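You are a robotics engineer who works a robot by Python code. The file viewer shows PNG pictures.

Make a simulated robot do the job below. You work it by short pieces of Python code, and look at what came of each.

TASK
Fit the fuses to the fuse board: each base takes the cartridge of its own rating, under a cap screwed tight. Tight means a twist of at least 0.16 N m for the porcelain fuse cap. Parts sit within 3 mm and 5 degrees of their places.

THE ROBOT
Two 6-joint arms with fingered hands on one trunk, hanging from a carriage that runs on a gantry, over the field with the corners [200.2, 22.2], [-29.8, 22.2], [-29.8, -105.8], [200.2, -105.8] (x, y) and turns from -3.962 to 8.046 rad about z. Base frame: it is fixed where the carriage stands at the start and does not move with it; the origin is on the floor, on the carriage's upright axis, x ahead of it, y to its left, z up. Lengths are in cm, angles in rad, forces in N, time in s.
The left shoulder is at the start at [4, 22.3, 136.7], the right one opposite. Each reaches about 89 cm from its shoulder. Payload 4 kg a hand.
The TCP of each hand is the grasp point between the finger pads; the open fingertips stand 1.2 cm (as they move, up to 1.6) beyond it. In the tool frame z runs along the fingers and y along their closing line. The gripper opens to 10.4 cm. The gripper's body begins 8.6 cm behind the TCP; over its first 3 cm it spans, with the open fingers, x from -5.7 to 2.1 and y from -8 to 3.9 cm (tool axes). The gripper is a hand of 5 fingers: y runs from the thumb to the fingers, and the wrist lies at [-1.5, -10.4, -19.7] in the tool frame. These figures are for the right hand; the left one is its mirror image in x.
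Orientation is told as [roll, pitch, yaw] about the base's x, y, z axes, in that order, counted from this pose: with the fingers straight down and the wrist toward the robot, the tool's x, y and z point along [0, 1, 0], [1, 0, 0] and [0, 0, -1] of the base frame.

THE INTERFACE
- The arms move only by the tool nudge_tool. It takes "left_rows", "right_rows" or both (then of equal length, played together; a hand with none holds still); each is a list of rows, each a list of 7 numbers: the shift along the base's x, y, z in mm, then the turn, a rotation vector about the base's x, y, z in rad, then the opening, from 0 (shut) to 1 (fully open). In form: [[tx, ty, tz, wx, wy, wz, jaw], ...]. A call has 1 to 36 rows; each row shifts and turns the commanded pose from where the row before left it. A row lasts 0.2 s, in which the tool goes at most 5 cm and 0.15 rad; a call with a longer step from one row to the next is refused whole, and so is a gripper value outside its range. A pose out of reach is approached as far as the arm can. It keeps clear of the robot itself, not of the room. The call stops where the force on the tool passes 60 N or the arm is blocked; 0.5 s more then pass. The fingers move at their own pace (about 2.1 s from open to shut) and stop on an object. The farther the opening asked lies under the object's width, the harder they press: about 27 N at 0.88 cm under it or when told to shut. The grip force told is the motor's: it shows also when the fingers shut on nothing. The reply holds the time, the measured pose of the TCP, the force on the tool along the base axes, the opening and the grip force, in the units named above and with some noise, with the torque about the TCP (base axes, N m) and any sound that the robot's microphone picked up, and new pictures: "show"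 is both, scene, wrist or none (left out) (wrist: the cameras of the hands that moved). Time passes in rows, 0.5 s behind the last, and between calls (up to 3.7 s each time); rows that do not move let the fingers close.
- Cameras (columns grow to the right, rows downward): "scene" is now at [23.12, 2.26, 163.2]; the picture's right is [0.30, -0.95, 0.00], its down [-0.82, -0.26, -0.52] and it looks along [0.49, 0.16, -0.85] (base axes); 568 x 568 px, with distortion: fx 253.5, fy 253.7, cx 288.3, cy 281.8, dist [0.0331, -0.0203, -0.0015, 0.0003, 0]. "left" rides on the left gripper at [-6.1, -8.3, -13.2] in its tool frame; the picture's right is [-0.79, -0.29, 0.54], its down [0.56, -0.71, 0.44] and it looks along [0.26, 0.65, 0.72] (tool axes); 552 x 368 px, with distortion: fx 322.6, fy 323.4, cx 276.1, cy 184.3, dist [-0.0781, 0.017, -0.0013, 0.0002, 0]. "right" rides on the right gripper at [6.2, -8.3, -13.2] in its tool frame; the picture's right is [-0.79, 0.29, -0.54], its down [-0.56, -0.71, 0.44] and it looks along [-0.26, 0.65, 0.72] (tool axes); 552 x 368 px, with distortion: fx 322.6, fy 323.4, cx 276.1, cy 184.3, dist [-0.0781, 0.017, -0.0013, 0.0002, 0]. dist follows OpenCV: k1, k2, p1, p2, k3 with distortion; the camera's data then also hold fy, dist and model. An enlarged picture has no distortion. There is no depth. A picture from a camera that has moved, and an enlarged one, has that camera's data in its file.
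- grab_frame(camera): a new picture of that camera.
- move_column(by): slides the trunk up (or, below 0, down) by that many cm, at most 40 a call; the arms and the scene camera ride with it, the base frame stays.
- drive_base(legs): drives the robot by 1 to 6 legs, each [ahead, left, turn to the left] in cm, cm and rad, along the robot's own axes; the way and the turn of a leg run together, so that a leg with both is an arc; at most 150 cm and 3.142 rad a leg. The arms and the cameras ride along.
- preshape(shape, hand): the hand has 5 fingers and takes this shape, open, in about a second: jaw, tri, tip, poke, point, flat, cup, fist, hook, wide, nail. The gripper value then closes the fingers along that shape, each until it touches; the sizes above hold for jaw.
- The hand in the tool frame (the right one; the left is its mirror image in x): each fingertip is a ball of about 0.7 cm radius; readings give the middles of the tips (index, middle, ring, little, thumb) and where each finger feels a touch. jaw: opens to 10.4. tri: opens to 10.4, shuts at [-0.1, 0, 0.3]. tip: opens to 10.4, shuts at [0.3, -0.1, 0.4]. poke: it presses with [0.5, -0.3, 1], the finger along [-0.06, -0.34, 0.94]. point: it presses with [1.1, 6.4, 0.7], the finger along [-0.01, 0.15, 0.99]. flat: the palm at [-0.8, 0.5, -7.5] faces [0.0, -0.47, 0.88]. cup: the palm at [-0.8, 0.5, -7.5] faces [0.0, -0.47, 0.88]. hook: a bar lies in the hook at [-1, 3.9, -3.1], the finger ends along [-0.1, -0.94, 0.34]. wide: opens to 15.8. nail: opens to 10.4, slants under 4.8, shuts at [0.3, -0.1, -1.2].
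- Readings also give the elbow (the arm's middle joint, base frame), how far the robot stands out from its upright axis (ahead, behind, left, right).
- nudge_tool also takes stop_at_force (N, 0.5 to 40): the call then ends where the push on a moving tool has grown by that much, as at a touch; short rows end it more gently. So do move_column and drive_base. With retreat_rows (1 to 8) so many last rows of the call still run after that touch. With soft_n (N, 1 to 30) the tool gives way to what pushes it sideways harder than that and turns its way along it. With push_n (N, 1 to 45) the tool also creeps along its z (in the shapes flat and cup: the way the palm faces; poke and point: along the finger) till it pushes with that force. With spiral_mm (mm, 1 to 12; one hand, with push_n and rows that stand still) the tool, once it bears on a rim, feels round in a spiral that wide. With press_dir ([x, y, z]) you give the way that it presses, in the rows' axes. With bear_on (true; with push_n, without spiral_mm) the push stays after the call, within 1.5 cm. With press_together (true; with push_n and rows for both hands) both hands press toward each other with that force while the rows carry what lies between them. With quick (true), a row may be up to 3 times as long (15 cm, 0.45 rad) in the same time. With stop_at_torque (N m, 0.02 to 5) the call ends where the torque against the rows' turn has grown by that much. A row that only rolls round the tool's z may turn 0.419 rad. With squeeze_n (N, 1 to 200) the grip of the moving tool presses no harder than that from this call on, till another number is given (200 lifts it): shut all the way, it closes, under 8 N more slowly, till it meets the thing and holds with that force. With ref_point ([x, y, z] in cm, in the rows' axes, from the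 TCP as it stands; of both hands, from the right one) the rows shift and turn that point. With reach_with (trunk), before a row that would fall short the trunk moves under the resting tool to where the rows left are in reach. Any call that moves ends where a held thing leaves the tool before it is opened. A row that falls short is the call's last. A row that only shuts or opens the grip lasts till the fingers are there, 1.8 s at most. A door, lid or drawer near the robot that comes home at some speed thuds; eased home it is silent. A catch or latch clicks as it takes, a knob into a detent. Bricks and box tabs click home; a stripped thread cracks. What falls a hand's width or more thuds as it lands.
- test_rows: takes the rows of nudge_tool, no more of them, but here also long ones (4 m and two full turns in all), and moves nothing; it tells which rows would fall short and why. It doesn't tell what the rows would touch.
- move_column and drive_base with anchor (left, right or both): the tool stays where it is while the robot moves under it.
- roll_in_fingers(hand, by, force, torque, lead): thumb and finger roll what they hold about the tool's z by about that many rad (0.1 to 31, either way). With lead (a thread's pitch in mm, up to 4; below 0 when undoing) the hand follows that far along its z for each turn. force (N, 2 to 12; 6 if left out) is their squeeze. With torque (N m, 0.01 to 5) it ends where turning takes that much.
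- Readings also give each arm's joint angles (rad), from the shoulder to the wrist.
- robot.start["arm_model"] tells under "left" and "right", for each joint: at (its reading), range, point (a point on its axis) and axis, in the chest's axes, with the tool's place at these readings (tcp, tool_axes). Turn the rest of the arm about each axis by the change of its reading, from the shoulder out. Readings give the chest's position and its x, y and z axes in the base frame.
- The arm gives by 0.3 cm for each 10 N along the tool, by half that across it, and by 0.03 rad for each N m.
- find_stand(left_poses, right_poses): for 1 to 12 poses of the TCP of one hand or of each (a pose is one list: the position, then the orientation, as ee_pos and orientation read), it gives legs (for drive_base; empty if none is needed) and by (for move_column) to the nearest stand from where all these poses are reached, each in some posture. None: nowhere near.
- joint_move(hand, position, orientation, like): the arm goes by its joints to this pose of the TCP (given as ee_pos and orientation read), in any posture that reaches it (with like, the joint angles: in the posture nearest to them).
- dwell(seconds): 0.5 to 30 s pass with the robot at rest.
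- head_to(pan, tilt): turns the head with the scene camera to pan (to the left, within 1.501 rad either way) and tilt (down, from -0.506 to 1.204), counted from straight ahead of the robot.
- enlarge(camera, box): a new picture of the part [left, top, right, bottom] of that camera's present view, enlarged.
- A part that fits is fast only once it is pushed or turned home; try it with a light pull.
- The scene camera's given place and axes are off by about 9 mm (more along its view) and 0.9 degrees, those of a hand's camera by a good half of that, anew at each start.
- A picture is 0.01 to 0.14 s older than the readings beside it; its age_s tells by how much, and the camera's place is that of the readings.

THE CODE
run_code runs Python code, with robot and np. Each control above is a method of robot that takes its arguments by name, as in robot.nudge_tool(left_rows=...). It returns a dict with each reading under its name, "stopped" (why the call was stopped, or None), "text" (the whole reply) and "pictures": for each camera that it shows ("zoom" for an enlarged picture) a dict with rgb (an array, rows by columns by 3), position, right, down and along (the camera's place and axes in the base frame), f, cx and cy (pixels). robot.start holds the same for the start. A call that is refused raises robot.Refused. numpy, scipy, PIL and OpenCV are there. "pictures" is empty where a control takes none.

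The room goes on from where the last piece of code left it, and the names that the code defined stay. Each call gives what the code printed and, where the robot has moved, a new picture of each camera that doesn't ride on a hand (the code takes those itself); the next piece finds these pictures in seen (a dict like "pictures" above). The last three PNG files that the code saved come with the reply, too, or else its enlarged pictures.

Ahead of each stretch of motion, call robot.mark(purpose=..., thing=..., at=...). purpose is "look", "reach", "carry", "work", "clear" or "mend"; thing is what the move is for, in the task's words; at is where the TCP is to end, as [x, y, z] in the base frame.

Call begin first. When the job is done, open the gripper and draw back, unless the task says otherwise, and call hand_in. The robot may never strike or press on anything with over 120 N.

Request:
begin()

```text
The code runs in /workdir/runs/start0.
clock: 0.0
left_ee_pos: [59.26, 42.44, 98.17]
left_orientation: [0.001, -0.001, 0.003]
left_wrist_force: [0.3, 0.6, 0.1]
left_wrist_torque: [0.02, -0.01, 0.01]
left_grip_width: 10.34
left_grasp_force: 0.1
left_shape: jaw
left_fingertips: [[-1.12, 5.85, 0.36], [1.07, 5.9, 0.31], [3.16, 5.92, 0.01], [5.48, 5.49, -1.8], [0.0, -5.84, 0.16]]
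left_joint angles: [0.403, 0.415, 0.0, 1.548, 0.417, -1.307, -0.009]
left_elbow: [19.74, 36.24, 109.04]
right_ee_pos: [48.62, -38.64, 108.73]
right_orientation: [0.0, 0.0, 0.0]
right_wrist_force: [-0.8, -0.3, -0.5]
right_wrist_torque: [-0.02, 0.0, -0.03]
right_grip_width: 10.35
right_grasp_force: 0.1
right_shape: jaw
right_fingertips: [[1.07, 5.82, 0.28], [-0.98, 5.9, 0.39], [-3.11, 5.85, 0.1], [-5.52, 5.44, -1.83], [0.06, -5.92, 0.14]]
right_joint angles: [-0.663, 2.014, 0.0, 2.155, 0.487, -0.522, 1.597]
right_elbow: [15.42, -53.28, 146.26]
trunk travel left (down, up): [-70.0, 10.0]
robot x, y, heading: [-0.06, -0.11, 0.002]
stands out: [66.8, 9.4, 48.7, 61.4]
chest position: [-0.0, -0.01, 136.71]
chest axes: [[1.0, 0.0, 0.0], [0.0, 1.0, 0.0], [0.0, 0.0, 1.0]]
head pan, tilt: [0.307, 1.026]
at 0 s; pictures: scene
```

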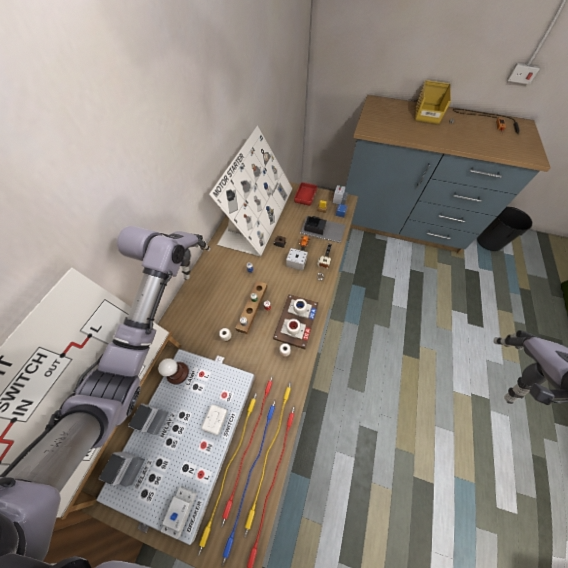

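```python
print(robot.start.keys())
print(robot.start['text'] if 'text' in robot.start else '')
print(robot.start['arm_model'])
r=robot.enlarge(camera='scene',box=[205,255,345,395])
p=r['pictures']['zoom']
print({k:v for k,v in p.items() if k!='rgb'}, p['rgb'].shape)
print({k:v for k,v in robot.start['pictures']['scene'].items() if k!='rgb'})
```

```text
dict_keys(['stopped', 'text', 'clock', 'left_ee_pos', 'left_orientation', 'left_wrist_force', 'left_wrist_torque', 'left_grip_width', 'left_grasp_force', 'left_shape', 'left_fingertips', 'left_joint angles', 'left_elbow', 'right_ee_pos', 'right_orientation', 'right_wrist_force', 'right_wrist_torque', 'right_grip_width', 'right_grasp_force', 'right_shape', 'right_fingertips', 'right_joint angles', 'right_elbow', 'trunk travel left (down, up)', 'robot x, y, heading', 'stands out', 'chest position', 'chest axes', 'head pan, tilt', 'pictures', 'arm_model'])
clock: 0.0
left_ee_pos: [59.26, 42.44, 98.17]
left_orientation: [0.001, -0.001, 0.003]
left_wrist_force: [0.3, 0.6, 0.1]
left_wrist_torque: [0.02, -0.01, 0.01]
left_grip_width: 10.34
left_grasp_force: 0.1
left_shape: jaw
left_fingertips: [[-1.12, 5.85, 0.36], [1.07, 5.9, 0.31], [3.16, 5.92, 0.01], [5.48, 5.49, -1.8], [0.0, -5.84, 0.16]]
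left_joint angles: [0.403, 0.415, 0.0, 1.548, 0.417, -1.307, -0.009]
left_elbow: [19.74, 36.24, 109.04]
right_ee_pos: [48.62, -38.64, 108.73]
right_orientation: [0.0, 0.0, 0.0]
right_wrist_force: [-0.8, -0.3, -0.5]
right_wrist_torque: [-0.02, 0.0, -0.03]
right_grip_width: 10.35
right_grasp_force: 0.1
right_shape: jaw
right_fingertips: [[1.07, 5.82, 0.28], [-0.98, 5.9, 0.39], [-3.11, 5.85, 0.1], [-5.52, 5.44, -1.83], [0.06, -5.92, 0.14]]
right_joint angles: [-0.663, 2.014, 0.0, 2.155, 0.487, -0.522, 1.597]
right_elbow: [15.42, -53.28, 146.26]
trunk travel left (down, up): [-70.0, 10.0]
robot x, y, heading: [-0.06, -0.11, 0.002]
stands out: [66.8, 9.4, 48.7, 61.4]
chest position: [-0.0, -0.01, 136.71]
chest axes: [[1.0, 0.0, 0.0], [0.0, 1.0, 0.0], [0.0, 0.0, 1.0]]
head pan, tilt: [0.307, 1.026]
{'left': {'at': [0.40387, 0.41609, 0.0, 1.54828, 0.41748, -1.30795, -0.00803], 'range': [[-1.15192, 2.96706], [-0.40143, 2.56563], [0.0, 0.0], [0.03491, 2.51327], [-2.86234, 2.86234], [-2.00713, 2.00713], [-3.00197, 3.00197]], 'point': [[4.0, 15.24, 0.0], [4.0, 22.3, 0.0], [7.71, 26.47, -8.68], [19.15, 36.21, -27.75], [29.34, 37.52, -26.63], [48.77, 43.97, -18.81], [52.09, 43.97, -23.2]], 'axis': [[0.0, -1.0, 0.0], [0.9196, 0.0, 0.393], [0.0, 0.0, 0.0], [0.1588, -0.9147, -0.3716], [-0.9274, -0.0091, -0.3739], [0.0078, -1.0, 0.0049], [-0.602, -0.0008, 0.7985]], 'slides': [False, False, False, False, False, False, False], 'tcp': [59.23, 42.48, -38.53], 'tool_axes': [[-0.0014, 1.0, -0.0001], [1.0, 0.0014, 0.0003], [0.0003, -0.0001, -1.0]]}, 'right': {'at': [-0.66357, 2.01394, 0.0, 2.15513, 0.48747, -0.52185, 1.59663], 'range': [[-1.15192, 2.96706], [-0.40143, 2.56563], [0.0, 0.0], [0.03491, 2.51327], [-2.86234, 2.86234], [-2.00713, 2.00713], [-3.00197, 3.00197]], 'point': [[4.0, -15.23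, 0.0], [4.0, -22.3, 0.0], [6.73, -31.63, 3.49], [15.47, -53.39, 9.76], [22.51, -50.74, 2.66], [38.24, -40.11, -8.27], [41.55, -40.11, -12.67]], 'axis': [[0.0, -1.0, 0.0], [-0.7878, 0.0, 0.616], [0.0, 0.0, 0.0], [0.5565, 0.4287, 0.7117], [0.5113, 0.4984, -0.7001], [0.7984, 0.0259, 0.6016], [0.6018, 0.0001, -0.7987]], 'slides': [False, False, False, False, False, False, False], 'tcp': [48.69, -38.61, -28.0], 'tool_axes': [[-0.0002, 1.0, 0.0], [1.0, 0.0002, 0.0], [0.0, 0.0, -1.0]]}}
{'position': array([ 23.12,   2.26, 163.2 ]), 'right': array([ 0.3018, -0.9534,  0.    ]), 'down': array([-0.8152, -0.258 , -0.5186]), 'along': array([ 0.4944,  0.1565, -0.855 ]), 'f': 1031.6, 'cx': 337.7, 'cy': 109.1, 'age_s': 0.025} (568, 568, 3)
{'position': array([ 23.12,   2.26, 163.2 ]), 'right': array([ 0.3018, -0.9534,  0.    ]), 'down': array([-0.8152, -0.258 , -0.5186]), 'along': array([ 0.4944,  0.1565, -0.855 ]), 'f': 253.5, 'cx': 288.3, 'cy': 281.8, 'fy': 253.7, 'dist': array([ 0.0331, -0.0203, -0.0015,  0.0003,  0.    ]), 'model': 'radial', 'age_s': 0.025}
at 0 s; pictures: 002_zoom.png
```

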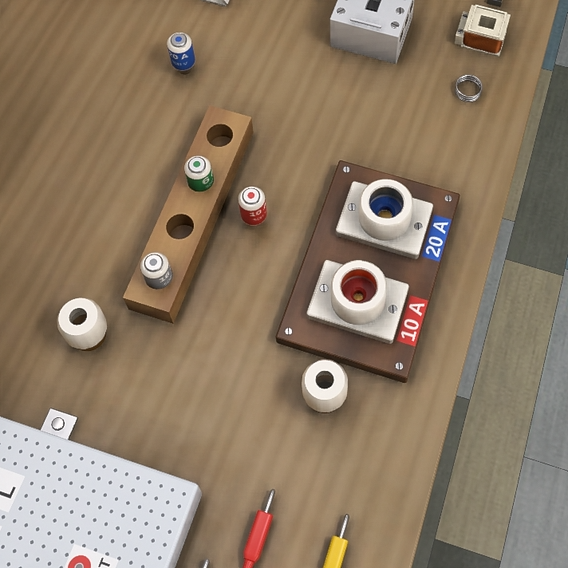

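```python
from PIL import Image
import os
def save(p,name):
    Image.fromarray(p['rgb']).save(name)
Z={}
for nm,box in [('a',[232,250,282,320]),('b',[270,290,330,365]),('c',[212,295,277,350])]:
    r=robot.enlarge(camera='scene',box=box); Z[nm]=r['pictures']['zoom']
    print(r['text'])
```

```text
8.13 times; it has an f, cx and cy of its own
7.59 times; it has an f, cx and cy of its own
8.77 times; it has an f, cx and cy of its own
at 0 s; pictures: 003_zoom.png, 004_zoom.png, 005_zoom.png
```

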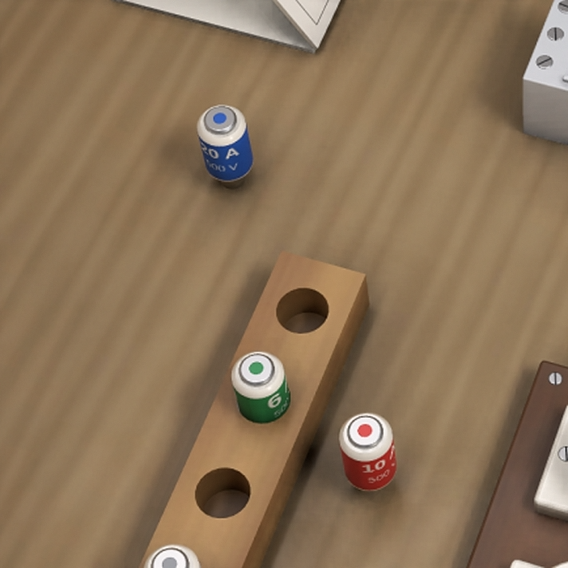

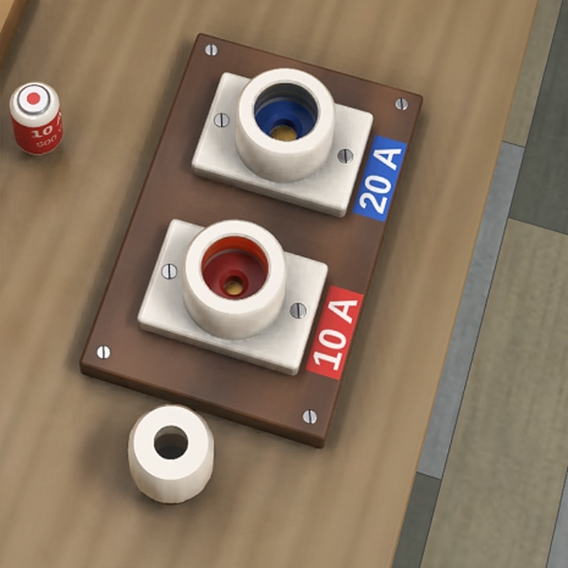

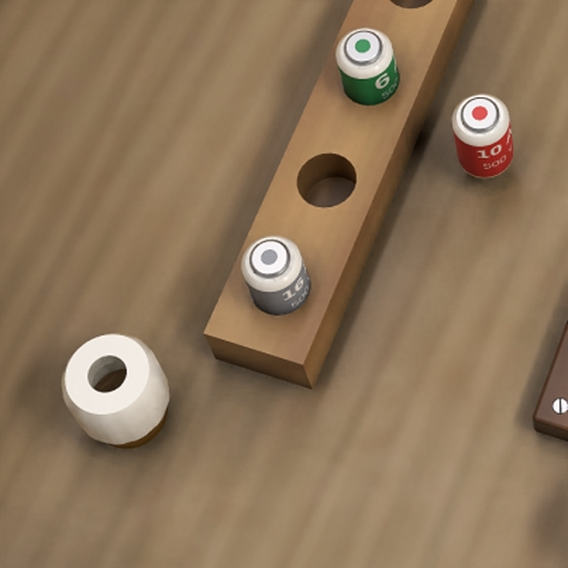

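```python
L=robot.grab_frame(camera='left')['pictures']['left']; R=robot.grab_frame(camera='right')['pictures']['right']
save(L,'L0.png'); save(R,'R0.png')
for p in (L,R): print({k:v for k,v in p.items() if k!='rgb'})
```

```text
{'position': array([ 50.99,  36.2 , 111.63]), 'right': array([-0.2866, -0.7895, -0.5427]), 'down': array([-0.707 ,  0.5566, -0.4363]), 'along': array([ 0.6465,  0.2586, -0.7177]), 'f': 322.6, 'cx': 276.1, 'cy': 184.3, 'fy': 323.4, 'dist': array([-0.0781,  0.017 , -0.0013,  0.0002,  0.    ]), 'model': 'radial', 'age_s': 0.04}
{'position': array([ 40.44, -32.42, 122.12]), 'right': array([ 0.2896, -0.7883,  0.5428]), 'down': array([-0.7054, -0.5591, -0.4356]), 'along': array([ 0.6469, -0.2567, -0.7181]), 'f': 322.6, 'cx': 276.1, 'cy': 184.3, 'fy': 323.4, 'dist': array([-0.0781,  0.017 , -0.0013,  0.0002,  0.    ]), 'model': 'radial', 'age_s': 0.019}
at 0 s; pictures: L0.png, R0.png
```

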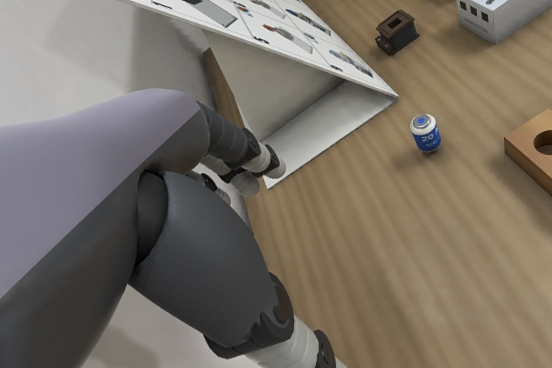

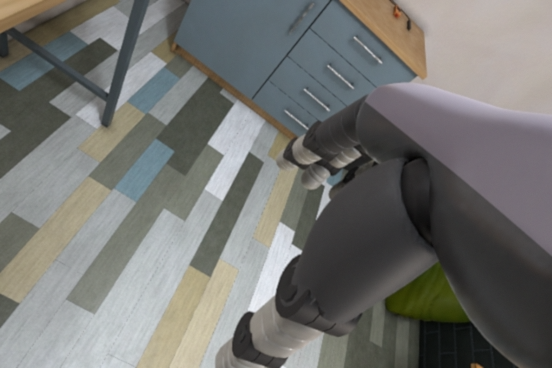

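```python
import cv2
def ray(p,u,v):
    if 'dist' in p and p.get('dist') is not None:
        K=np.array([[p['f'],0,p['cx']],[0,p.get('fy',p['f']),p['cy']],[0,0,1]])
        x,y=cv2.undistortPoints(np.array([[[u,v]]],float),K,np.array(p['dist'],float))[0,0]
    else:
        x=(u-p['cx'])/p['f']; y=(v-p['cy'])/p['f']
    d=x*np.array(p['right'])+y*np.array(p['down'])+np.array(p['along'])
    return np.array(p['position'],float), d/np.linalg.norm(d)
def tri(*rays):
    A=np.zeros((3,3));b=np.zeros(3)
    for o,d in rays:
        M=np.eye(3)-np.outer(d,d);A+=M;b+=M@o
    X=np.linalg.solve(A,b)
    return X,[round(float(np.linalg.norm(np.cross(X-o,d))),2) for o,d in rays]
def onz(p,u,v,z):
    o,d=ray(p,u,v); return o+d*(z-o[2])/d[2]
def proj(p,X):
    X=np.array(X,float)-p['position']; c=np.array([X@p['right'],X@p['down'],X@p['along']])
    if p.get('dist') is not None:
        K=np.array([[p['f'],0,p['cx']],[0,p.get('fy',p['f']),p['cy']],[0,0,1]])
        return cv2.projectPoints(c.reshape(1,1,3),np.zeros(3),np.zeros(3),K,np.array(p['dist'],float))[0][0,0]
    return np.array([p['f']*c[0]/c[2]+p['cx'],p['f']*c[1]/c[2]+p['cy']])
Z['l1']=robot.enlarge(camera='left',box=[372,70,552,190])['pictures']['zoom']
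print({k:v for k,v in Z['l1'].items() if k!='rgb'},Z['l1']['rgb'].shape)
```

```text
{'position': array([ 50.99,  36.2 , 111.63]), 'right': array([-0.2866, -0.7895, -0.5427]), 'down': array([-0.707 ,  0.5566, -0.4363]), 'along': array([ 0.6465,  0.2586, -0.7177]), 'f': 907.3, 'cx': -271.7, 'cy': 346.8, 'age_s': 0.04} (372, 552, 3)
at 0 s; pictures: 008_zoom.png
```

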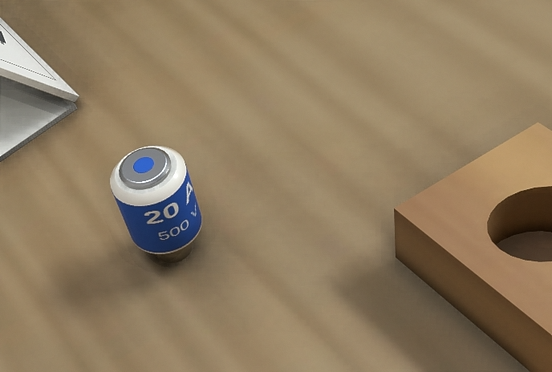

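```python
print('blue top',tri(ray(Z['a'],219.5,118.5),ray(Z['l1'],143.5,164.5)))
print('rack c1 top',tri(ray(Z['a'],284,251),ray(Z['l1'],394.5,210)))
print('rack c2 top',tri(ray(Z['a'],367,274),ray(Z['l1'],538,123)))
print('poster corner',tri(ray(Z['a'],316,51),ray(Z['l1'],79,100)))
```

```text
blue top (array([67.75118471, 30.88040689, 89.80086014]), [0.34, 0.34])
rack c1 top (array([63.87169581, 26.72060647, 87.16159539]), [0.21, 0.21])
rack c2 top (array([63.99366837, 22.97083791, 86.91945426]), [0.22, 0.22])
poster corner (array([75.4941018 , 29.76127363, 85.07791008]), [0.47, 0.47])
at 0 s; pictures: none, as the robot has not moved
```

```python
np.set_printoptions(precision=2,suppress=True)
zt=84.8
print('blue',onz(Z['a'],219.5,118.5,zt+5))
print('red',onz(Z['a'],365,430.5,zt+5))
print('green',onz(Z['a'],256,368,zt+5.3))
print('grey',onz(Z['c'],268,257,zt+5.3))
for z in (3,4,5,6):
  print(z,'capA',onz(Z['b'],171,441.5,zt+z),'capB',onz(Z['c'],107,373.5,zt+z),'b20',onz(Z['b'],286,105,zt+z),'b10',onz(Z['b'],235.5,262,zt+z))
for uv in [(199,34),(423,96),(324,440),(80,364)]: print('board',onz(Z['b'],*uv,zt+1.5))
for uv in [(205,335),(306,365)]: print('rack',onz(Z['c'],*uv,zt+2.2))
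S=robot.start['pictures']['scene']
for uv in [(305,183),(359,197),(330,310),(290,480),(272,565),(208,243),(166,330)]: print('table',uv,onz(S,*uv,zt))
for uv in [(168,367),(258,127),(208,190),(292,189),(80,270)]: print(uv,onz(S,*uv,zt+10))
```

```text
blue [68.15 31.02 89.8 ]
red [55.87 19.81 89.8 ]
green [57.04 24.87 90.1 ]
grey [48.18 24.96 90.1 ]
3 capA [44.22  9.94 87.8 ] capB [43.16 29.37 87.8 ] b20 [59.79  9.72 87.8 ] b10 [52.19  9.71 87.8 ]
4 capA [43.94  9.84 88.8 ] capB [42.89 29.01 88.8 ] b20 [59.3   9.62 88.8 ] b10 [51.8   9.61 88.8 ]
5 capA [43.66  9.74 89.8 ] capB [42.62 28.65 89.8 ] b20 [58.82  9.52 89.8 ] b10 [51.42  9.51 89.8 ]
6 capA [43.38  9.64 90.8 ] capB [42.36 28.29 90.8 ] b20 [58.33  9.43 90.8 ] b10 [51.03  9.41 90.8 ]
board [62.76 14.63 86.3 ]
board [62.79  4.18 86.3 ]
board [46.56  4.23 86.3 ]
board [46.57 14.66 86.3 ]
rack [45.76 26.91 87.  ]
rack [45.81 23.   87.  ]
table (305, 183) [122.52  25.5   84.8 ]
table (359, 197) [120.52  -0.27  84.8 ]
table (330, 310) [62.07 -0.22 84.8 ]
table (290, 480) [14.71 -0.82 84.8 ]
table (272, 565) [-0.47 -1.51 84.8 ]
table (208, 243) [75.97 52.42 84.8 ]
table (166, 330) [39.2  48.72 84.8 ]
(168, 367) [28.45 36.82 94.8 ]
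(258, 127) [142.93  55.83  94.8 ]
(208, 190) [93.88 58.39 94.8 ]
(292, 189) [104.75  26.54  94.8 ]
(80, 270) [46.65 79.72 94.8 ]
at 0 s; pictures: none, as the robot has not moved
```

```python
from scipy.spatial.transform import Rotation as Rot
st=robot.start
cur=np.array(st['left_ee_pos'])
for tgt in [(58.9,9.5,95),(51.4,9.5,95),(68,31,88.5),(55.9,19.8,88.5),(42.8,28.8,88.5),(43.8,9.8,88.5)]:
    for sgn in (1,-1):
        d=(np.array(tgt)-cur)*10
        rows=[[*d,0,0,0,0.5]]+[[0,0,0,0,0,sgn*0.2,0.5]]*17
        r=robot.test_rows(left_rows=rows)
        print(tgt,sgn,r['text'][:400].replace('\n',' | '))
```

```text
(58.9, 9.5, 95) 1 left hand would fall short: row 1, 2, 3, 4, 5, 6, 7, 8, 9, 10, 11, 12, 13, 14, 15, 16, 17, 18 (row 1: the arm would meet the robot's body; short by 9.5 cm and 0.0 rad; no clear posture reaches the last pose from here; it does with the tool turned by [-0.262, -0.454, 0.0] rad about the base axes; with reach_with the robot looks for a place from which the rows are in reach) | left fingertips at the la
(58.9, 9.5, 95) -1 left hand would fall short: row 1, 2, 3, 4, 5, 6, 13, 14, 15, 16, 17, 18 (row 1: the arm would meet the robot's body; short by 9.5 cm and 0.0 rad; no clear posture reaches the last pose from here; with reach_with the robot looks for a place from which the rows are in reach) | left fingertips at the last pose, as now bent (base frame): [[53.5, 12.1, 94.7], [52.9, 10.1, 94.6], [52.4, 8.0, 95.0], [52.1
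(51.4, 9.5, 95) 1 left hand would fall short: row 1, 2, 3, 4, 5, 6, 7, 8, 9, 10, 11, 12, 13, 14, 15, 16, 17, 18 (row 1: the arm would meet the robot's body; short by 12.0 cm and 0.0 rad; no clear posture reaches the last pose from here; with reach_with the robot looks for a place from which the rows are in reach) | left fingertips at the last pose, as now bent (base frame): [[45.5, 9.1, 94.7], [45.9, 7.1, 94.6], [46.
(51.4, 9.5, 95) -1 left hand would fall short: row 1, 2, 3, 4, 5, 6, 7, 11, 12, 13, 14, 15, 16, 17, 18 (row 1: the arm would meet the robot's body; short by 12.0 cm and 0.0 rad; no clear posture reaches the last pose from here; with reach_with the robot looks for a place from which the rows are in reach) | left fingertips at the last pose, as now bent (base frame): [[46.0, 12.1, 94.7], [45.4, 10.1, 94.6], [44.9, 8.0, 
(68, 31, 88.5) 1 left hand would fall short: row 8, 9, 10, 11, 12, 13, 14, 15, 16, 17, 18 (row 8: joint 3 at its end (1 is at the shoulder); short by 0.3 cm and 0.122 rad; no clear posture reaches the last pose from here; with reach_with the robot looks for a place from which the rows are in reach) | left fingertips at the last pose, as now bent (base frame): [[62.1, 30.6, 88.2], [62.5, 28.6, 88.1], [63.1, 26.5, 88.
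(68, 31, 88.5) -1 left hand would fall short: row 6, 7, 8, 9, 10, 11, 12, 13, 14, 15, 16, 17, 18 (row 6: the arm is stretched; short by 0.2 cm and 0.209 rad; no clear posture reaches the last pose from here; with reach_with the robot looks for a place from which the rows are in reach) | left fingertips at the last pose, as now bent (base frame): [[62.6, 33.6, 88.2], [62.0, 31.6, 88.1], [61.5, 29.5, 88.5], [61.2, 27.1
(55.9, 19.8, 88.5) 1 left hand would fall short: row 2, 3, 4, 5, 6, 7, 8, 9, 10, 11, 12, 13, 14, 15, 16, 17, 18 (row 2: the arm would meet the robot's body; short by 0.1 cm and 0.175 rad; no clear posture reaches the last pose from here; it does with the tool turned by [0.14, -0.506, 0.0] rad about the base axes; with reach_with the robot looks for a place from which the rows are in reach) | left fingertips at the last 
(55.9, 19.8, 88.5) -1 left hand would fall short: row 13, 14, 15, 16, 17, 18 (row 13: the arm is stretched; short by 0.2 cm and 0.105 rad; no clear posture reaches the last pose from here; it does with the tool turned by [-0.14, -0.506, 0.0] rad about the base axes; with reach_with the robot looks for a place from which the rows are in reach) | left fingertips at the last pose, as now bent (base frame): [[50.5, 22.4, 88.
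(42.8, 28.8, 88.5) 1 left hand would fall short: row 6, 7, 8, 9, 10, 11, 12, 13, 14, 15, 16, 17, 18 (row 6: the arm would meet the robot's body; short by 0.1 cm and 0.14 rad; no clear posture reaches the last pose from here; it does with the tool turned by [0.14, -0.506, 0.0] rad about the base axes; with reach_with the robot looks for a place from which the rows are in reach) | left fingertips at the last pose, as now 
(42.8, 28.8, 88.5) -1 left hand would fall short: row 11, 12, 13, 14, 15, 16, 17, 18 (row 11: joint 5 at its end (1 is at the shoulder); short by 0.2 cm and 0.052 rad; no clear posture reaches the last pose from here; it does with the tool turned by [-0.14, -0.506, 0.0] rad about the base axes; with reach_with the robot looks for a place from which the rows are in reach) | left fingertips at the last pose, as now bent (b
(43.8, 9.8, 88.5) 1 left hand would fall short: row 1, 2, 3, 4, 5, 6, 7, 8, 9, 10, 11, 12, 13, 14, 15, 16, 17, 18 (row 1: the arm would meet the robot's body; short by 13.3 cm and 0.0 rad; no clear posture reaches the last pose from here; it does with the tool turned by [-0.262, -0.454, 0.0] rad about the base axes; with reach_with the robot looks for a place from which the rows are in reach) | left fingertips at the l
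(43.8, 9.8, 88.5) -1 left hand would fall short: row 1, 2, 3, 4, 5, 6, 7, 8, 9, 10, 11, 12, 13, 14, 15, 16, 17, 18 (row 1: the arm would meet the robot's body; short by 13.3 cm and 0.0 rad; no clear posture reaches the last pose from here; with reach_with the robot looks for a place from which the rows are in reach) | left fingertips at the last pose, as now bent (base frame): [[38.4, 12.4, 88.2], [37.8, 10.4, 88.1], [3
at 0 s; pictures: scene
```

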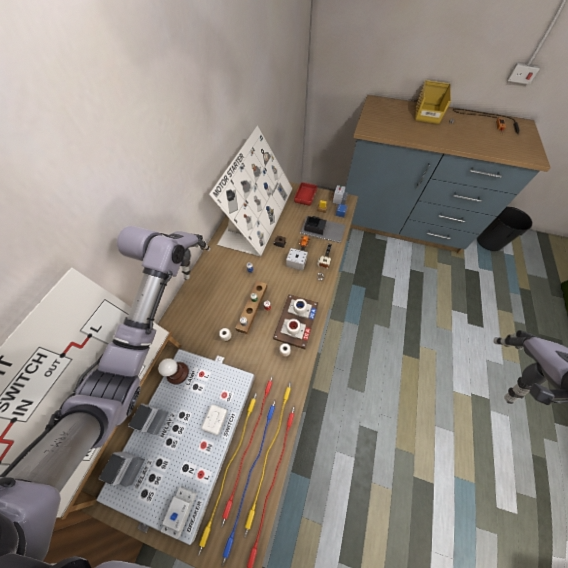

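```python
import re
def short_rows(txt):
    m=re.search(r'fall short: row ([\d, ]+)',txt)
    return set(int(a) for a in m.group(1).replace(' ','').split(',') if a) if m else set()
def yaw_range(tgt,y0=-0.6,cur=None,cyaw=0.0):
    cur=np.array(st['left_ee_pos']) if cur is None else cur
    out=[]
    for sgn in (1,-1):
        d=(np.array(tgt)-cur)*10
        rows=[[*d,0,0,y0-cyaw,0.5]]+[[0,0,0,0,0,sgn*0.15,0.5]]*22
        t=robot.test_rows(left_rows=rows)['text']
        s=short_rows(t)
        k=min(s) if s else 24
        why=re.search(r'\(row \d+: ([^;]*)',t)
        out.append((round(y0+sgn*0.15*(k-2),2) if k>1 else None, why.group(1)[:22] if why else ''))
    return out
for z in (92,):
  for y in (18,24,30,38,46):
    for x in (36,44,52,60):
        print((x,y,z),yaw_range((x,y,z)))
```

```text
(36, 18, 92) [(-0.6, 'the arm would meet the'), (-1.65, 'joint 5 at its end (1 ')]
(44, 18, 92) [(-0.45, 'the arm would meet the'), (-1.65, 'joint 5 at its end (1 ')]
(52, 18, 92) [(-0.3, 'the arm would meet the'), (-1.95, 'joint 5 at its end (1 ')]
(60, 18, 92) [(0.0, 'the arm would meet the'), (-1.95, 'the arm is stretched')]
(36, 24, 92) [(0.0, 'the arm would meet the'), (-1.8, 'joint 5 at its end (1 ')]
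(44, 24, 92) [(0.15, 'the arm would meet the'), (-1.8, 'joint 5 at its end (1 ')]
(52, 24, 92) [(0.3, 'the arm would meet the'), (-1.95, 'joint 5 at its end (1 ')]
(60, 24, 92) [(2.1, 'joint 3 at its end (1 '), (-1.8, 'the arm is stretched')]
(36, 30, 92) [(0.75, 'the arm would meet the'), (-1.95, 'joint 5 at its end (1 ')]
(44, 30, 92) [(1.05, 'the arm would meet the'), (-1.8, 'joint 5 at its end (1 ')]
(52, 30, 92) [(2.25, 'joint 5 at its end (1 '), (-1.95, 'joint 5 at its end (1 ')]
(60, 30, 92) [(2.1, 'joint 3 at its end (1 '), (-1.65, 'the arm is stretched')]
(36, 38, 92) [(1.95, 'joint 5 at its end (1 '), (-2.1, 'joint 5 at its end (1 ')]
(44, 38, 92) [(1.95, 'joint 5 at its end (1 '), (-1.95, 'joint 5 at its end (1 ')]
(52, 38, 92) [(2.4, 'joint 5 at its end (1 '), (-1.95, 'joint 5 at its end (1 ')]
(60, 38, 92) [(2.1, 'the arm is stretched'), (-1.35, 'the arm is stretched')]
(36, 46, 92) [(1.95, 'joint 5 at its end (1 '), (-2.1, 'joint 5 at its end (1 ')]
(44, 46, 92) [(2.1, 'joint 5 at its end (1 '), (-1.95, 'joint 5 at its end (1 ')]
(52, 46, 92) [(2.7, ''), (-1.8, 'the arm is stretched')]
(60, 46, 92) [(1.95, 'joint 3 at its end (1 '), (-1.05, 'the arm is stretched')]
at 0 s; pictures: scene
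```

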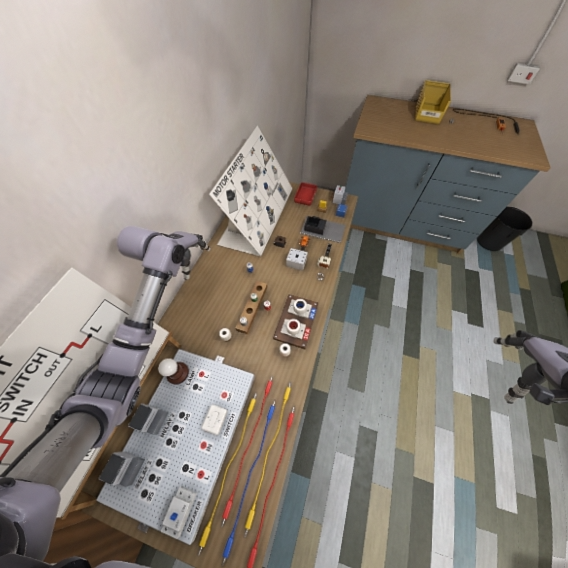

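```python
for dx,dy in [(10,24),(12,25)]:
  print(dx,dy)
  for nm,t,y0 in [('blue',(68,31,88.5),0.5),('red',(55.9,19.8,88.5),0),('b20',(58.9,9.5,92),0),('b10',(51.4,9.5,92),0),('b10h',(51.4,9.5,99),0),('capB',(42.8,28.8,88),0),('capA',(43.8,9.8,88),0)]:
    print(nm,yaw_range((t[0]-dx,t[1]+dy,t[2]),y0))
  print('now',yaw_range((59.3-dx,42.4+dy,98.2),0))
```

```text
10 24
blue [(1.7, 'the arm is stretched'), (-0.55, 'the arm is stretched')]
red [(2.4, 'joint 5 at its end (1 '), (-1.95, 'joint 5 at its end (1 ')]
b20 [(2.1, 'joint 5 at its end (1 '), (-1.8, 'joint 5 at its end (1 ')]
b10 [(1.95, 'joint 5 at its end (1 '), (-1.95, 'joint 5 at its end (1 ')]
b10h [(1.8, 'joint 5 at its end (1 '), (-1.8, 'joint 5 at its end (1 ')]
capB [(2.25, 'joint 5 at its end (1 '), (-0.45, 'joint 1 at its end (1 ')]
capA [(2.1, 'joint 5 at its end (1 '), (-2.1, 'joint 5 at its end (1 ')]
now [(2.4, 'the arm is stretched'), (-0.6, 'the arm is stretched')]
12 25
blue [(1.85, 'joint 3 at its end (1 '), (-0.55, 'the arm is stretched')]
red [(2.25, 'joint 5 at its end (1 '), (-1.95, 'joint 5 at its end (1 ')]
b20 [(2.1, 'joint 5 at its end (1 '), (-1.8, 'joint 5 at its end (1 ')]
b10 [(1.95, 'joint 5 at its end (1 '), (-1.95, 'joint 5 at its end (1 ')]
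b10h [(1.65, 'joint 5 at its end (1 '), (-1.95, 'joint 5 at its end (1 ')]
capB [(None, "the arm can't take tha"), (None, "the arm can't take tha")]
capA [(2.1, 'joint 5 at its end (1 '), (-2.1, 'joint 5 at its end (1 ')]
now [(2.4, 'the arm is stretched'), (-0.6, 'the arm is stretched')]
at 0 s; pictures: scene
```

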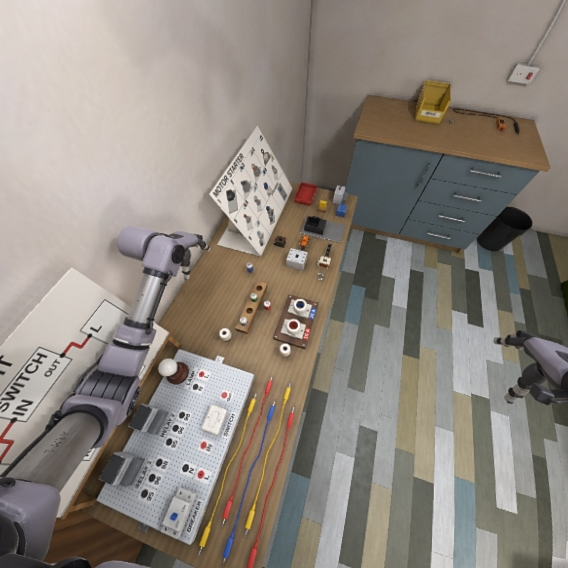

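```python
Z['all0']=robot.enlarge(camera='scene',box=[212,255,327,370])['pictures']['zoom']
robot.mark(purpose='reach',thing='20 A cartridge',at=[67.9,31.0,88.8])
r=robot.drive_base(legs=[[9,-24,0]],anchor='left')
print(r['text'])
last=r
```

```text
clock: 5.6
left_ee_pos: [58.82, 42.95, 98.18]
left_orientation: [-0.001, 0.002, 0.007]
left_wrist_force: [0.5, 0.3, 0.2]
left_wrist_torque: [0.02, -0.04, -0.03]
left_grip_width: 10.34
left_grasp_force: 0.0
left_shape: jaw
left_fingertips: [[-1.12, 5.85, 0.36], [1.07, 5.9, 0.31], [3.16, 5.92, 0.01], [5.48, 5.49, -1.8], [0.0, -5.84, 0.16]]
left_joint angles: [0.298, 0.962, 0.0, 1.197, 1.115, -1.031, -0.354]
left_elbow: [21.37, 26.74, 119.01]
right_ee_pos: [57.92, -62.07, 108.68]
right_orientation: [0.0, -0.001, 0.008]
right_wrist_force: [-0.1, -0.2, -0.1]
right_wrist_torque: [0.02, 0.01, -0.01]
right_grip_width: 10.35
right_grasp_force: 0.1
right_shape: jaw
right_fingertips: [[1.07, 5.82, 0.28], [-0.98, 5.9, 0.39], [-3.11, 5.85, 0.1], [-5.52, 5.44, -1.83], [0.06, -5.92, 0.14]]
right_joint angles: [-0.663, 2.014, 0.0, 2.155, 0.487, -0.522, 1.597]
right_elbow: [24.65, -76.86, 146.46]
trunk travel left (down, up): [-70.0, 10.0]
robot x, y, heading: [9.11, -23.49, 0.005]
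stands out: [57.8, 9.4, 72.7, 61.4]
chest position: [9.02, -23.82, 136.74]
chest axes: [[1.0, 0.0062, 0.0002], [-0.0062, 1.0, -0.0001], [-0.0002, 0.0001, 1.0]]
head pan, tilt: [0.307, 1.026]
at 6 s; pictures: scene, 096_zoom.png
```

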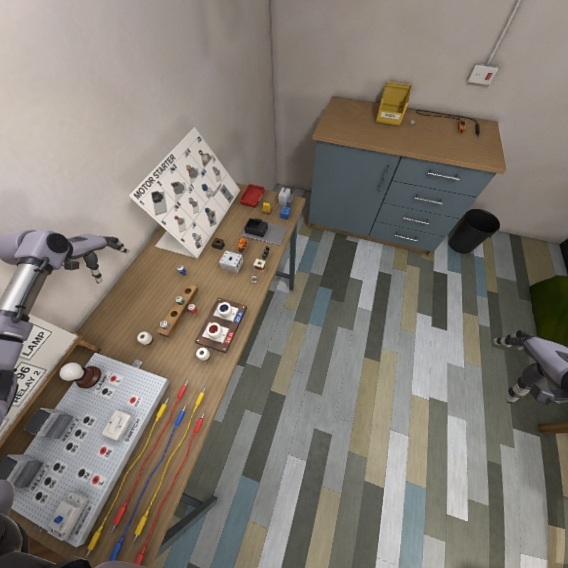

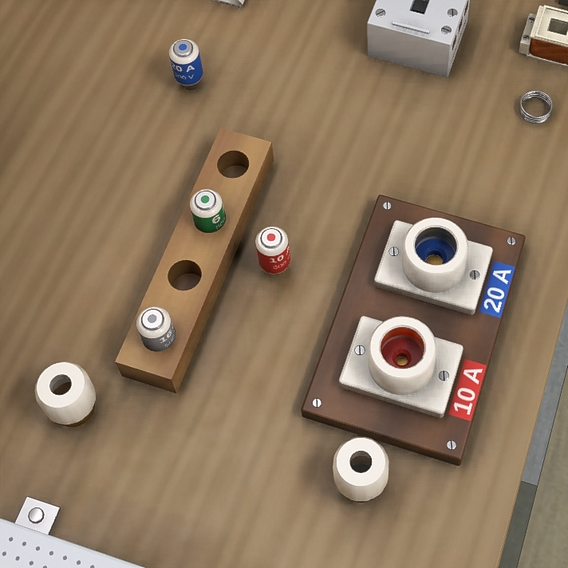

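```python
for nm,box in [('a1',[155,258,215,318]),('b1',[187,295,257,365]),('c1',[132,295,197,350])]:
    r=robot.enlarge(camera='scene',box=box); Z[nm]=r['pictures']['zoom']
    print({k:v for k,v in Z[nm].items() if k!='rgb'})
```

```text
{'position': array([ 32.14, -21.38, 163.21]), 'right': array([ 0.31, -0.95,  0.  ]), 'down': array([-0.81, -0.26, -0.52]), 'along': array([ 0.49,  0.16, -0.85]), 'f': 2409.9, 'cx': 1260.3, 'cy': 224.7, 'age_s': 0.023}
{'position': array([ 32.14, -21.38, 163.21]), 'right': array([ 0.31, -0.95,  0.  ]), 'down': array([-0.81, -0.26, -0.52]), 'along': array([ 0.49,  0.16, -0.85]), 'f': 2066.1, 'cx': 822.0, 'cy': -107.9, 'age_s': 0.023}
{'position': array([ 32.14, -21.38, 163.21]), 'right': array([ 0.31, -0.95,  0.  ]), 'down': array([-0.81, -0.26, -0.52]), 'along': array([ 0.49,  0.16, -0.85]), 'f': 2246.6, 'cx': 1372.8, 'cy': -75.4, 'age_s': 0.023}
at 6 s; pictures: 099_zoom.png, 100_zoom.png, 101_zoom.png
```

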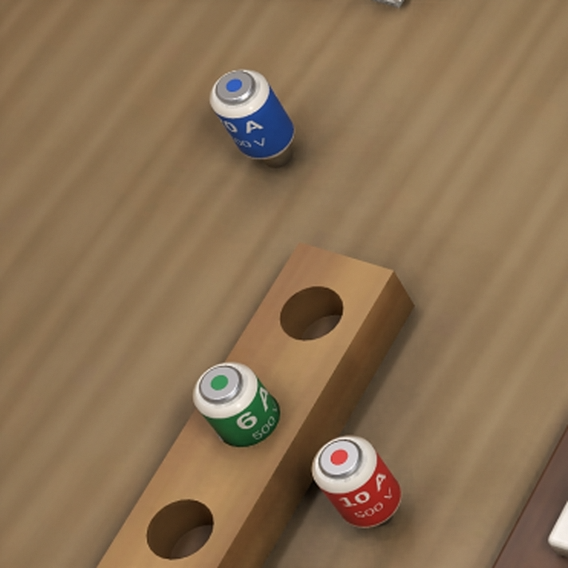

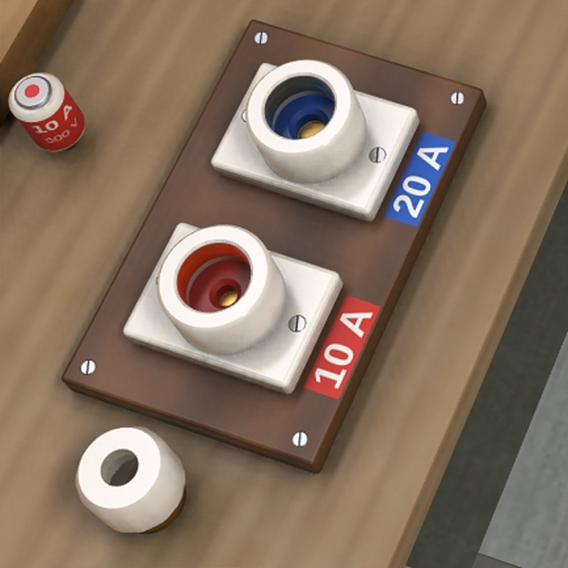

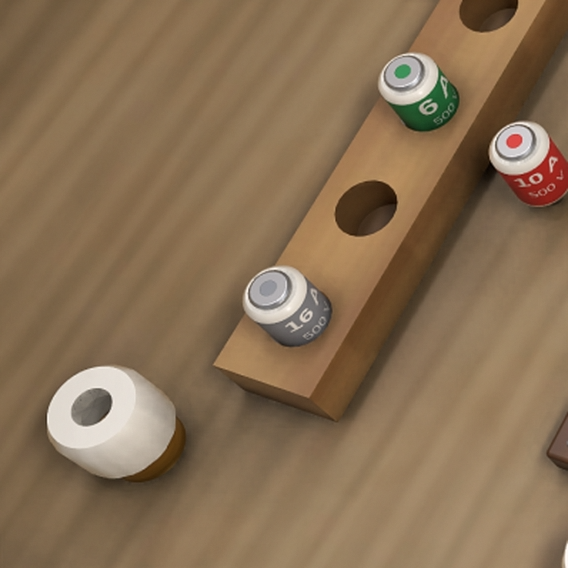

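```python
obs={
'blue':[('a',219.5,118.5),('a1',234,86),('l1',143.5,164.5)],
'red':[('a',365,430.5),('a1',339.5,457.5),('b',34,98.5),('b1',32,91.5)],
'green':[('a',256,368),('a1',219,383.5)],
'grey':[('c',268,257),('c1',267.5,288)],
'capA':[('b',171,441.5),('b1',119.5,467)],
'capB':[('c',107,373.5),('c1',91.5,407)],
's1':[('b',211,49.5),('b1',261,38)],
's2':[('b',401.5,103.5),('b1',457.5,98.5)],
's3':[('b',309.5,416.5),('b1',300,439)],
's4':[('b',103.5,352.5),('b1',88,367.5)],
'p20':[('b',345.5,156),('b1',377.5,155.5)],
'p10':[('b',298,310.5),('b1',297,323.5)],
'b20':[('b',286,109),('b1',300,107)],
'b10':[('b',235.5,262.5),('b1',213,277)],
'r1':[('a',284,251),('a1',301,244),('l1',394.5,210)],
'r2':[('a',367,274),('a1',393,269),('l1',538,123)],
'r3':[('c',205,335),('c1',213,366)],
'r4':[('c',306,365),('c1',309,398)],
'r4b':[('c',312,388),('c1',335,421)],
}
for k,v in obs.items():
    print(k,tri(*[ray(Z[a],u,w) for a,u,w in v if a[0]!='l']))
Z['l2']=robot.enlarge(camera='left',box=[372,70,552,190])['pictures']['zoom']
print(proj(Z['l1'],[67.75,30.88,89.8]),proj(Z['l2'],[67.75,30.88,89.8]))
```

```text
blue (array([69.89, 32.12, 87.05]), [0.04, 0.04])
red (array([57.13, 20.48, 87.07]), [0.04, 0.03, 0.03, 0.04])
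green (array([58.23, 25.66, 87.59]), [0.02, 0.02])
grey (array([49.09, 25.77, 87.51]), [0.03, 0.03])
capA (array([44.61, 10.09, 86.45]), [0.02, 0.02])
capB (array([43.5 , 29.83, 86.55]), [0.02, 0.02])
s1 (array([63.64, 14.31, 83.47]), [0.03, 0.03])
s2 (array([63.64,  5.11, 83.39]), [0.02, 0.02])
s3 (array([48.24,  5.16, 83.42]), [0.03, 0.03])
s4 (array([48.22, 14.33, 83.56]), [0.03, 0.03])
p20 (array([59.72,  6.81, 84.66]), [0.03, 0.03])
p10 (array([52.13,  6.84, 84.68]), [0.03, 0.03])
b20 (array([59.79,  9.7 , 87.39]), [0.01, 0.01])
b10 (array([52.16,  9.69, 87.66]), [0.06, 0.06])
r1 (array([65.36, 27.49, 84.88]), [0.02, 0.02])
r2 (array([65.35, 23.54, 85.01]), [0.07, 0.07])
r3 (array([46.41, 27.59, 84.94]), [0.04, 0.04])
r4 (array([46.41, 23.54, 85.09]), [0.03, 0.03])
r4b (array([46.44, 23.71, 82.36]), [0.02, 0.02])
[134.3  155.93] [142.01 136.21]
at 6 s; pictures: 102_zoom.png
```

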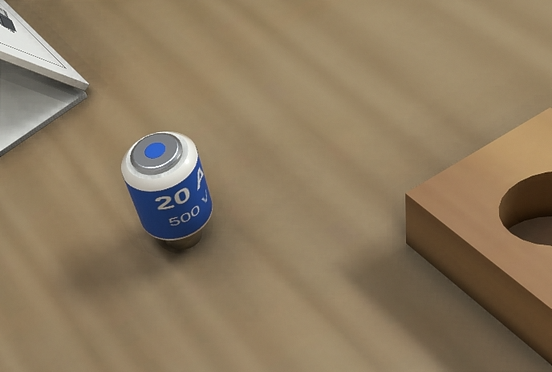

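```python
from scipy.optimize import least_squares
CAM={k:('left' if k[0]=='l' else 'scene') for k in Z}
STAND={k:(0 if k in('a','b','c','l1','all0') else 1) for k in Z}
def posekey(p): return tuple(np.round(np.r_[p['position'],p['along'],p['right']],4))
def Rm(p):
    M=np.array([p['right'],p['down'],p['along']],float).T
    U,_,Vt=np.linalg.svd(M); return U@Vt
def corr(p,cam,m,odo=None,nz=None):
    R=Rm(p); o=np.array(p['position'],float)
    o=o+R@m[:3]; R=R@Rot.from_rotvec(m[3:]).as_matrix()
    if nz is not None:
        o=o+nz[:3]; R=Rot.from_rotvec(nz[3:]).as_matrix()@R
    if odo is not None:
        Q=Rot.from_rotvec([0,0,odo[2]]).as_matrix(); o=Q@o+np.array([odo[0],odo[1],0]); R=Q@R
    q=dict(p); q['position']=o; q['right'],q['down'],q['along']=R.T
    return q
def BA(obs,extra=None,verbose=True,spx=0.8):
    names=list(obs); views=sorted({a for v in obs.values() for a,_,_ in v})
    pk={a:posekey(Z[a]) for a in views}; pks=sorted(set(pk.values())); pi={a:pks.index(pk[a]) for a in views}
    pcam={pi[a]:CAM[a] for a in views}
    X0=[]
    for k in names:
        rs=[ray(Z[a],u,w) for a,u,w in obs[k]]
        X=tri(*rs)[0] if len({pi[a] for a,_,_ in obs[k]})>1 else rs[0][0]+20*rs[0][1]
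        X0.append(X)
    n=len(names); m=len(pks)
    x0=np.r_[np.zeros(15),np.zeros(6*m),np.ravel(X0)]
    def unpack(x):
        return {'scene':x[:6],'left':x[6:12]},x[12:15],x[15:15+6*m].reshape(m,6),dict(zip(names,x[15+6*m:].reshape(n,3)))
    def cams(x):
        M,odo,nz,P=unpack(x)
        return {a:corr(Z[a],CAM[a],M[CAM[a]],odo if STAND[a]==0 else None,nz[pi[a]]) for a in views}
    def f(x):
        M,odo,nz,P=unpack(x); C=cams(x); res=[]
        for k in names:
            for a,u,w in obs[k]: res+=list((proj(C[a],P[k])-[u,w])/spx)
        res+=list(M['scene']/[.45,.45,.8,.009,.009,.009])+list(M['left']/[.27,.27,.45,.005,.005,.005])+list(odo/[.2,.2,.002])
        for i in range(m): res+=list(nz[i]/([.03]*3+[.0015]*3 if pcam[i]=='left' else [.03]*3+[.0007]*3))
        if extra: res+=list(extra(P))
        return np.array(res)
    s=least_squares(f,x0,x_scale='jac')
    M,odo,nz,P=unpack(s.x); cov=np.linalg.inv(s.jac.T@s.jac); sd=np.sqrt(np.diag(cov))
    if verbose:
        print('chi2',round(2*s.cost,1),'dof',len(s.fun)-len(s.x))
        print('scene',M['scene'][:3],M['scene'][3:]*1000,'left',M['left'][:3],M['left'][3:]*1000,'odo',odo[:2],odo[2]*1000)
        C=cams(s.x)
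        for i,k in enumerate(names):
            print(k,P[k],'sd',sd[15+6*m+3*i:18+6*m+3*i],'res',[round(float(np.linalg.norm(proj(C[a],P[k])-[u,w])),1) for a,u,w in obs[k]])
    return M,P,cams(s.x)
obs['blue'].append(('l2',155,150.5)); obs['r1'].append(('l2',405.5,194))
obs['h1']=[('a',302.5,311),('a1',311.5,313)]
obs['pc']=[('a',316,51),('l1',79,100),('l2',89,87)]
obs['r1b']=[('l1',396,256),('l2',406.5,243)]
def ex(P):
    e=[(P['s1'][2]-P[k][2])/0.02 for k in('s2','s3','s4')]+[(P['r1'][2]-P[k][2])/0.03 for k in('r2','r3','r4')]+[(P['blue'][2]-P['red'][2])/0.02]
    e+=list((P['r1b'][:2]-P['r1'][:2])/0.03)+[(P['r1b'][2]-P['r4b'][2])/0.05]
    return e
M,P,C=BA(obs,ex)
```

```text
chi2 49.5 dof 48
scene [ 0.49  0.3  -0.27] [-4.68  7.81 -0.24] left [-0.19  0.06  0.17] [-2.84 -2.63 -5.64] odo [-0.03  0.03] -1.0018949490179356
blue [69.44 30.52 87.04] sd [0.37 0.29 0.4 ] res [1.3, 0.4, 1.0, 0.9]
red [56.76 19.07 87.04] sd [0.34 0.28 0.4 ] res [0.7, 0.8, 0.4, 0.2]
green [57.92 24.3  87.39] sd [0.35 0.29 0.42] res [0.4, 0.3]
grey [48.82 24.48 87.26] sd [0.34 0.29 0.42] res [0.0, 0.0]
capA [44.26  8.8  86.36] sd [0.34 0.29 0.42] res [0.4, 0.4]
capB [43.25 28.58 86.23] sd [0.34 0.29 0.43] res [0.4, 0.4]
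s1 [63.23 12.88 83.44] sd [0.36 0.29 0.41] res [0.1, 0.1]
s2 [63.18  3.69 83.44] sd [0.36 0.29 0.41] res [0.2, 0.2]
s3 [47.84  3.82 83.44] sd [0.34 0.29 0.41] res [0.6, 0.6]
s4 [47.88 12.99 83.44] sd [0.34 0.29 0.41] res [0.5, 0.5]
p20 [59.29  5.41 84.69] sd [0.35 0.29 0.43] res [0.3, 0.3]
p10 [51.73  5.49 84.67] sd [0.34 0.29 0.43] res [0.6, 0.5]
b20 [59.38  8.33 87.38] sd [0.35 0.29 0.42] res [0.8, 0.8]
b10 [51.78  8.36 87.62] sd [0.34 0.29 0.42] res [2.0, 1.9]
r1 [65.05 26.09 84.68] sd [0.36 0.28 0.4 ] res [0.6, 1.3, 0.6, 0.6]
r2 [65.05 22.16 84.71] sd [0.36 0.29 0.4 ] res [0.6, 1.5, 0.4]
r3 [46.14 26.29 84.68] sd [0.34 0.29 0.4 ] res [0.3, 0.3]
r4 [46.16 22.3  84.69] sd [0.34 0.28 0.4 ] res [0.7, 0.7]
r4b [46.15 22.4  82.09] sd [0.34 0.29 0.42] res [0.2, 0.2]
h1 [62.5  24.23 84.61] sd [0.36 0.29 0.43] res [0.6, 0.5]
pc [77.45 29.37 82.34] sd [0.42 0.3  0.45] res [0.1, 0.4, 0.4]
r1b [65.05 26.09 82.08] sd [0.36 0.29 0.42] res [0.4, 0.4]
at 6 s; pictures: none, as the robot has not moved
```

```python
def add(nm,cam,box):
    r=robot.enlarge(camera=cam,box=[int(round(b)) for b in box]); Z[nm]=r['pictures']['zoom']; CAM[nm]=cam; STAND[nm]=1; return Z[nm]
add('d1','scene',[203,300,243,342])
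def show(p,box,name,scale=4,marks=[],grid=10):
    x0,y0,x1,y1=[int(b) for b in box]
    im=cv2.resize(np.ascontiguousarray(p['rgb'][y0:y1,x0:x1]),None,fx=scale,fy=scale,interpolation=cv2.INTER_CUBIC)
    for x in range((x0//grid+1)*grid,x1,grid):
        X=int((x-x0+.5)*scale); cv2.line(im,(X,0),(X,6),(0,255,0),1)
        if x%(2*grid)==0: cv2.putText(im,str(x),(X-12,18),0,0.38,(0,255,0),1)
    for y in range((y0//grid+1)*grid,y1,grid):
        Y=int((y-y0+.5)*scale); cv2.line(im,(0,Y),(6,Y),(0,255,0),1)
        if y%(2*grid)==0: cv2.putText(im,str(y),(8,Y+4),0,0.38,(0,255,0),1)
    for u,v in marks:
        cv2.circle(im,(int(round((u-x0+.5)*scale-.5)),int(round((v-y0+.5)*scale-.5))),1,(255,0,255),-1)
    if name: Image.fromarray(im).save(name)
    return im
def circ(c,r,n=48):
    t=np.linspace(0,2*np.pi,n,endpoint=False); return np.array(c)+np.c_[r*np.cos(t),r*np.sin(t),0*t]
def pc(p,c,r,n=48): return [proj(p,X) for X in circ(c,r,n)]
print('contact10',tri(ray(C['b'],234,287),ray(C['b1'],229,298)))
ims=[]
for a,box in (('b',(170,205,310,345)),('b1',(150,215,290,355))):
    c=[51.78,8.36,87.5]
    ims.append(show(Z[a],box,None,4,pc(C[a],c,1.35)+pc(C[a],c,1.95)))
Image.fromarray(np.hstack(ims)).save('o1.png')
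```

```text
contact10 (array([51.78,  8.37, 85.03]), [0.01, 0.01])
at 6 s; pictures: o1.png
```

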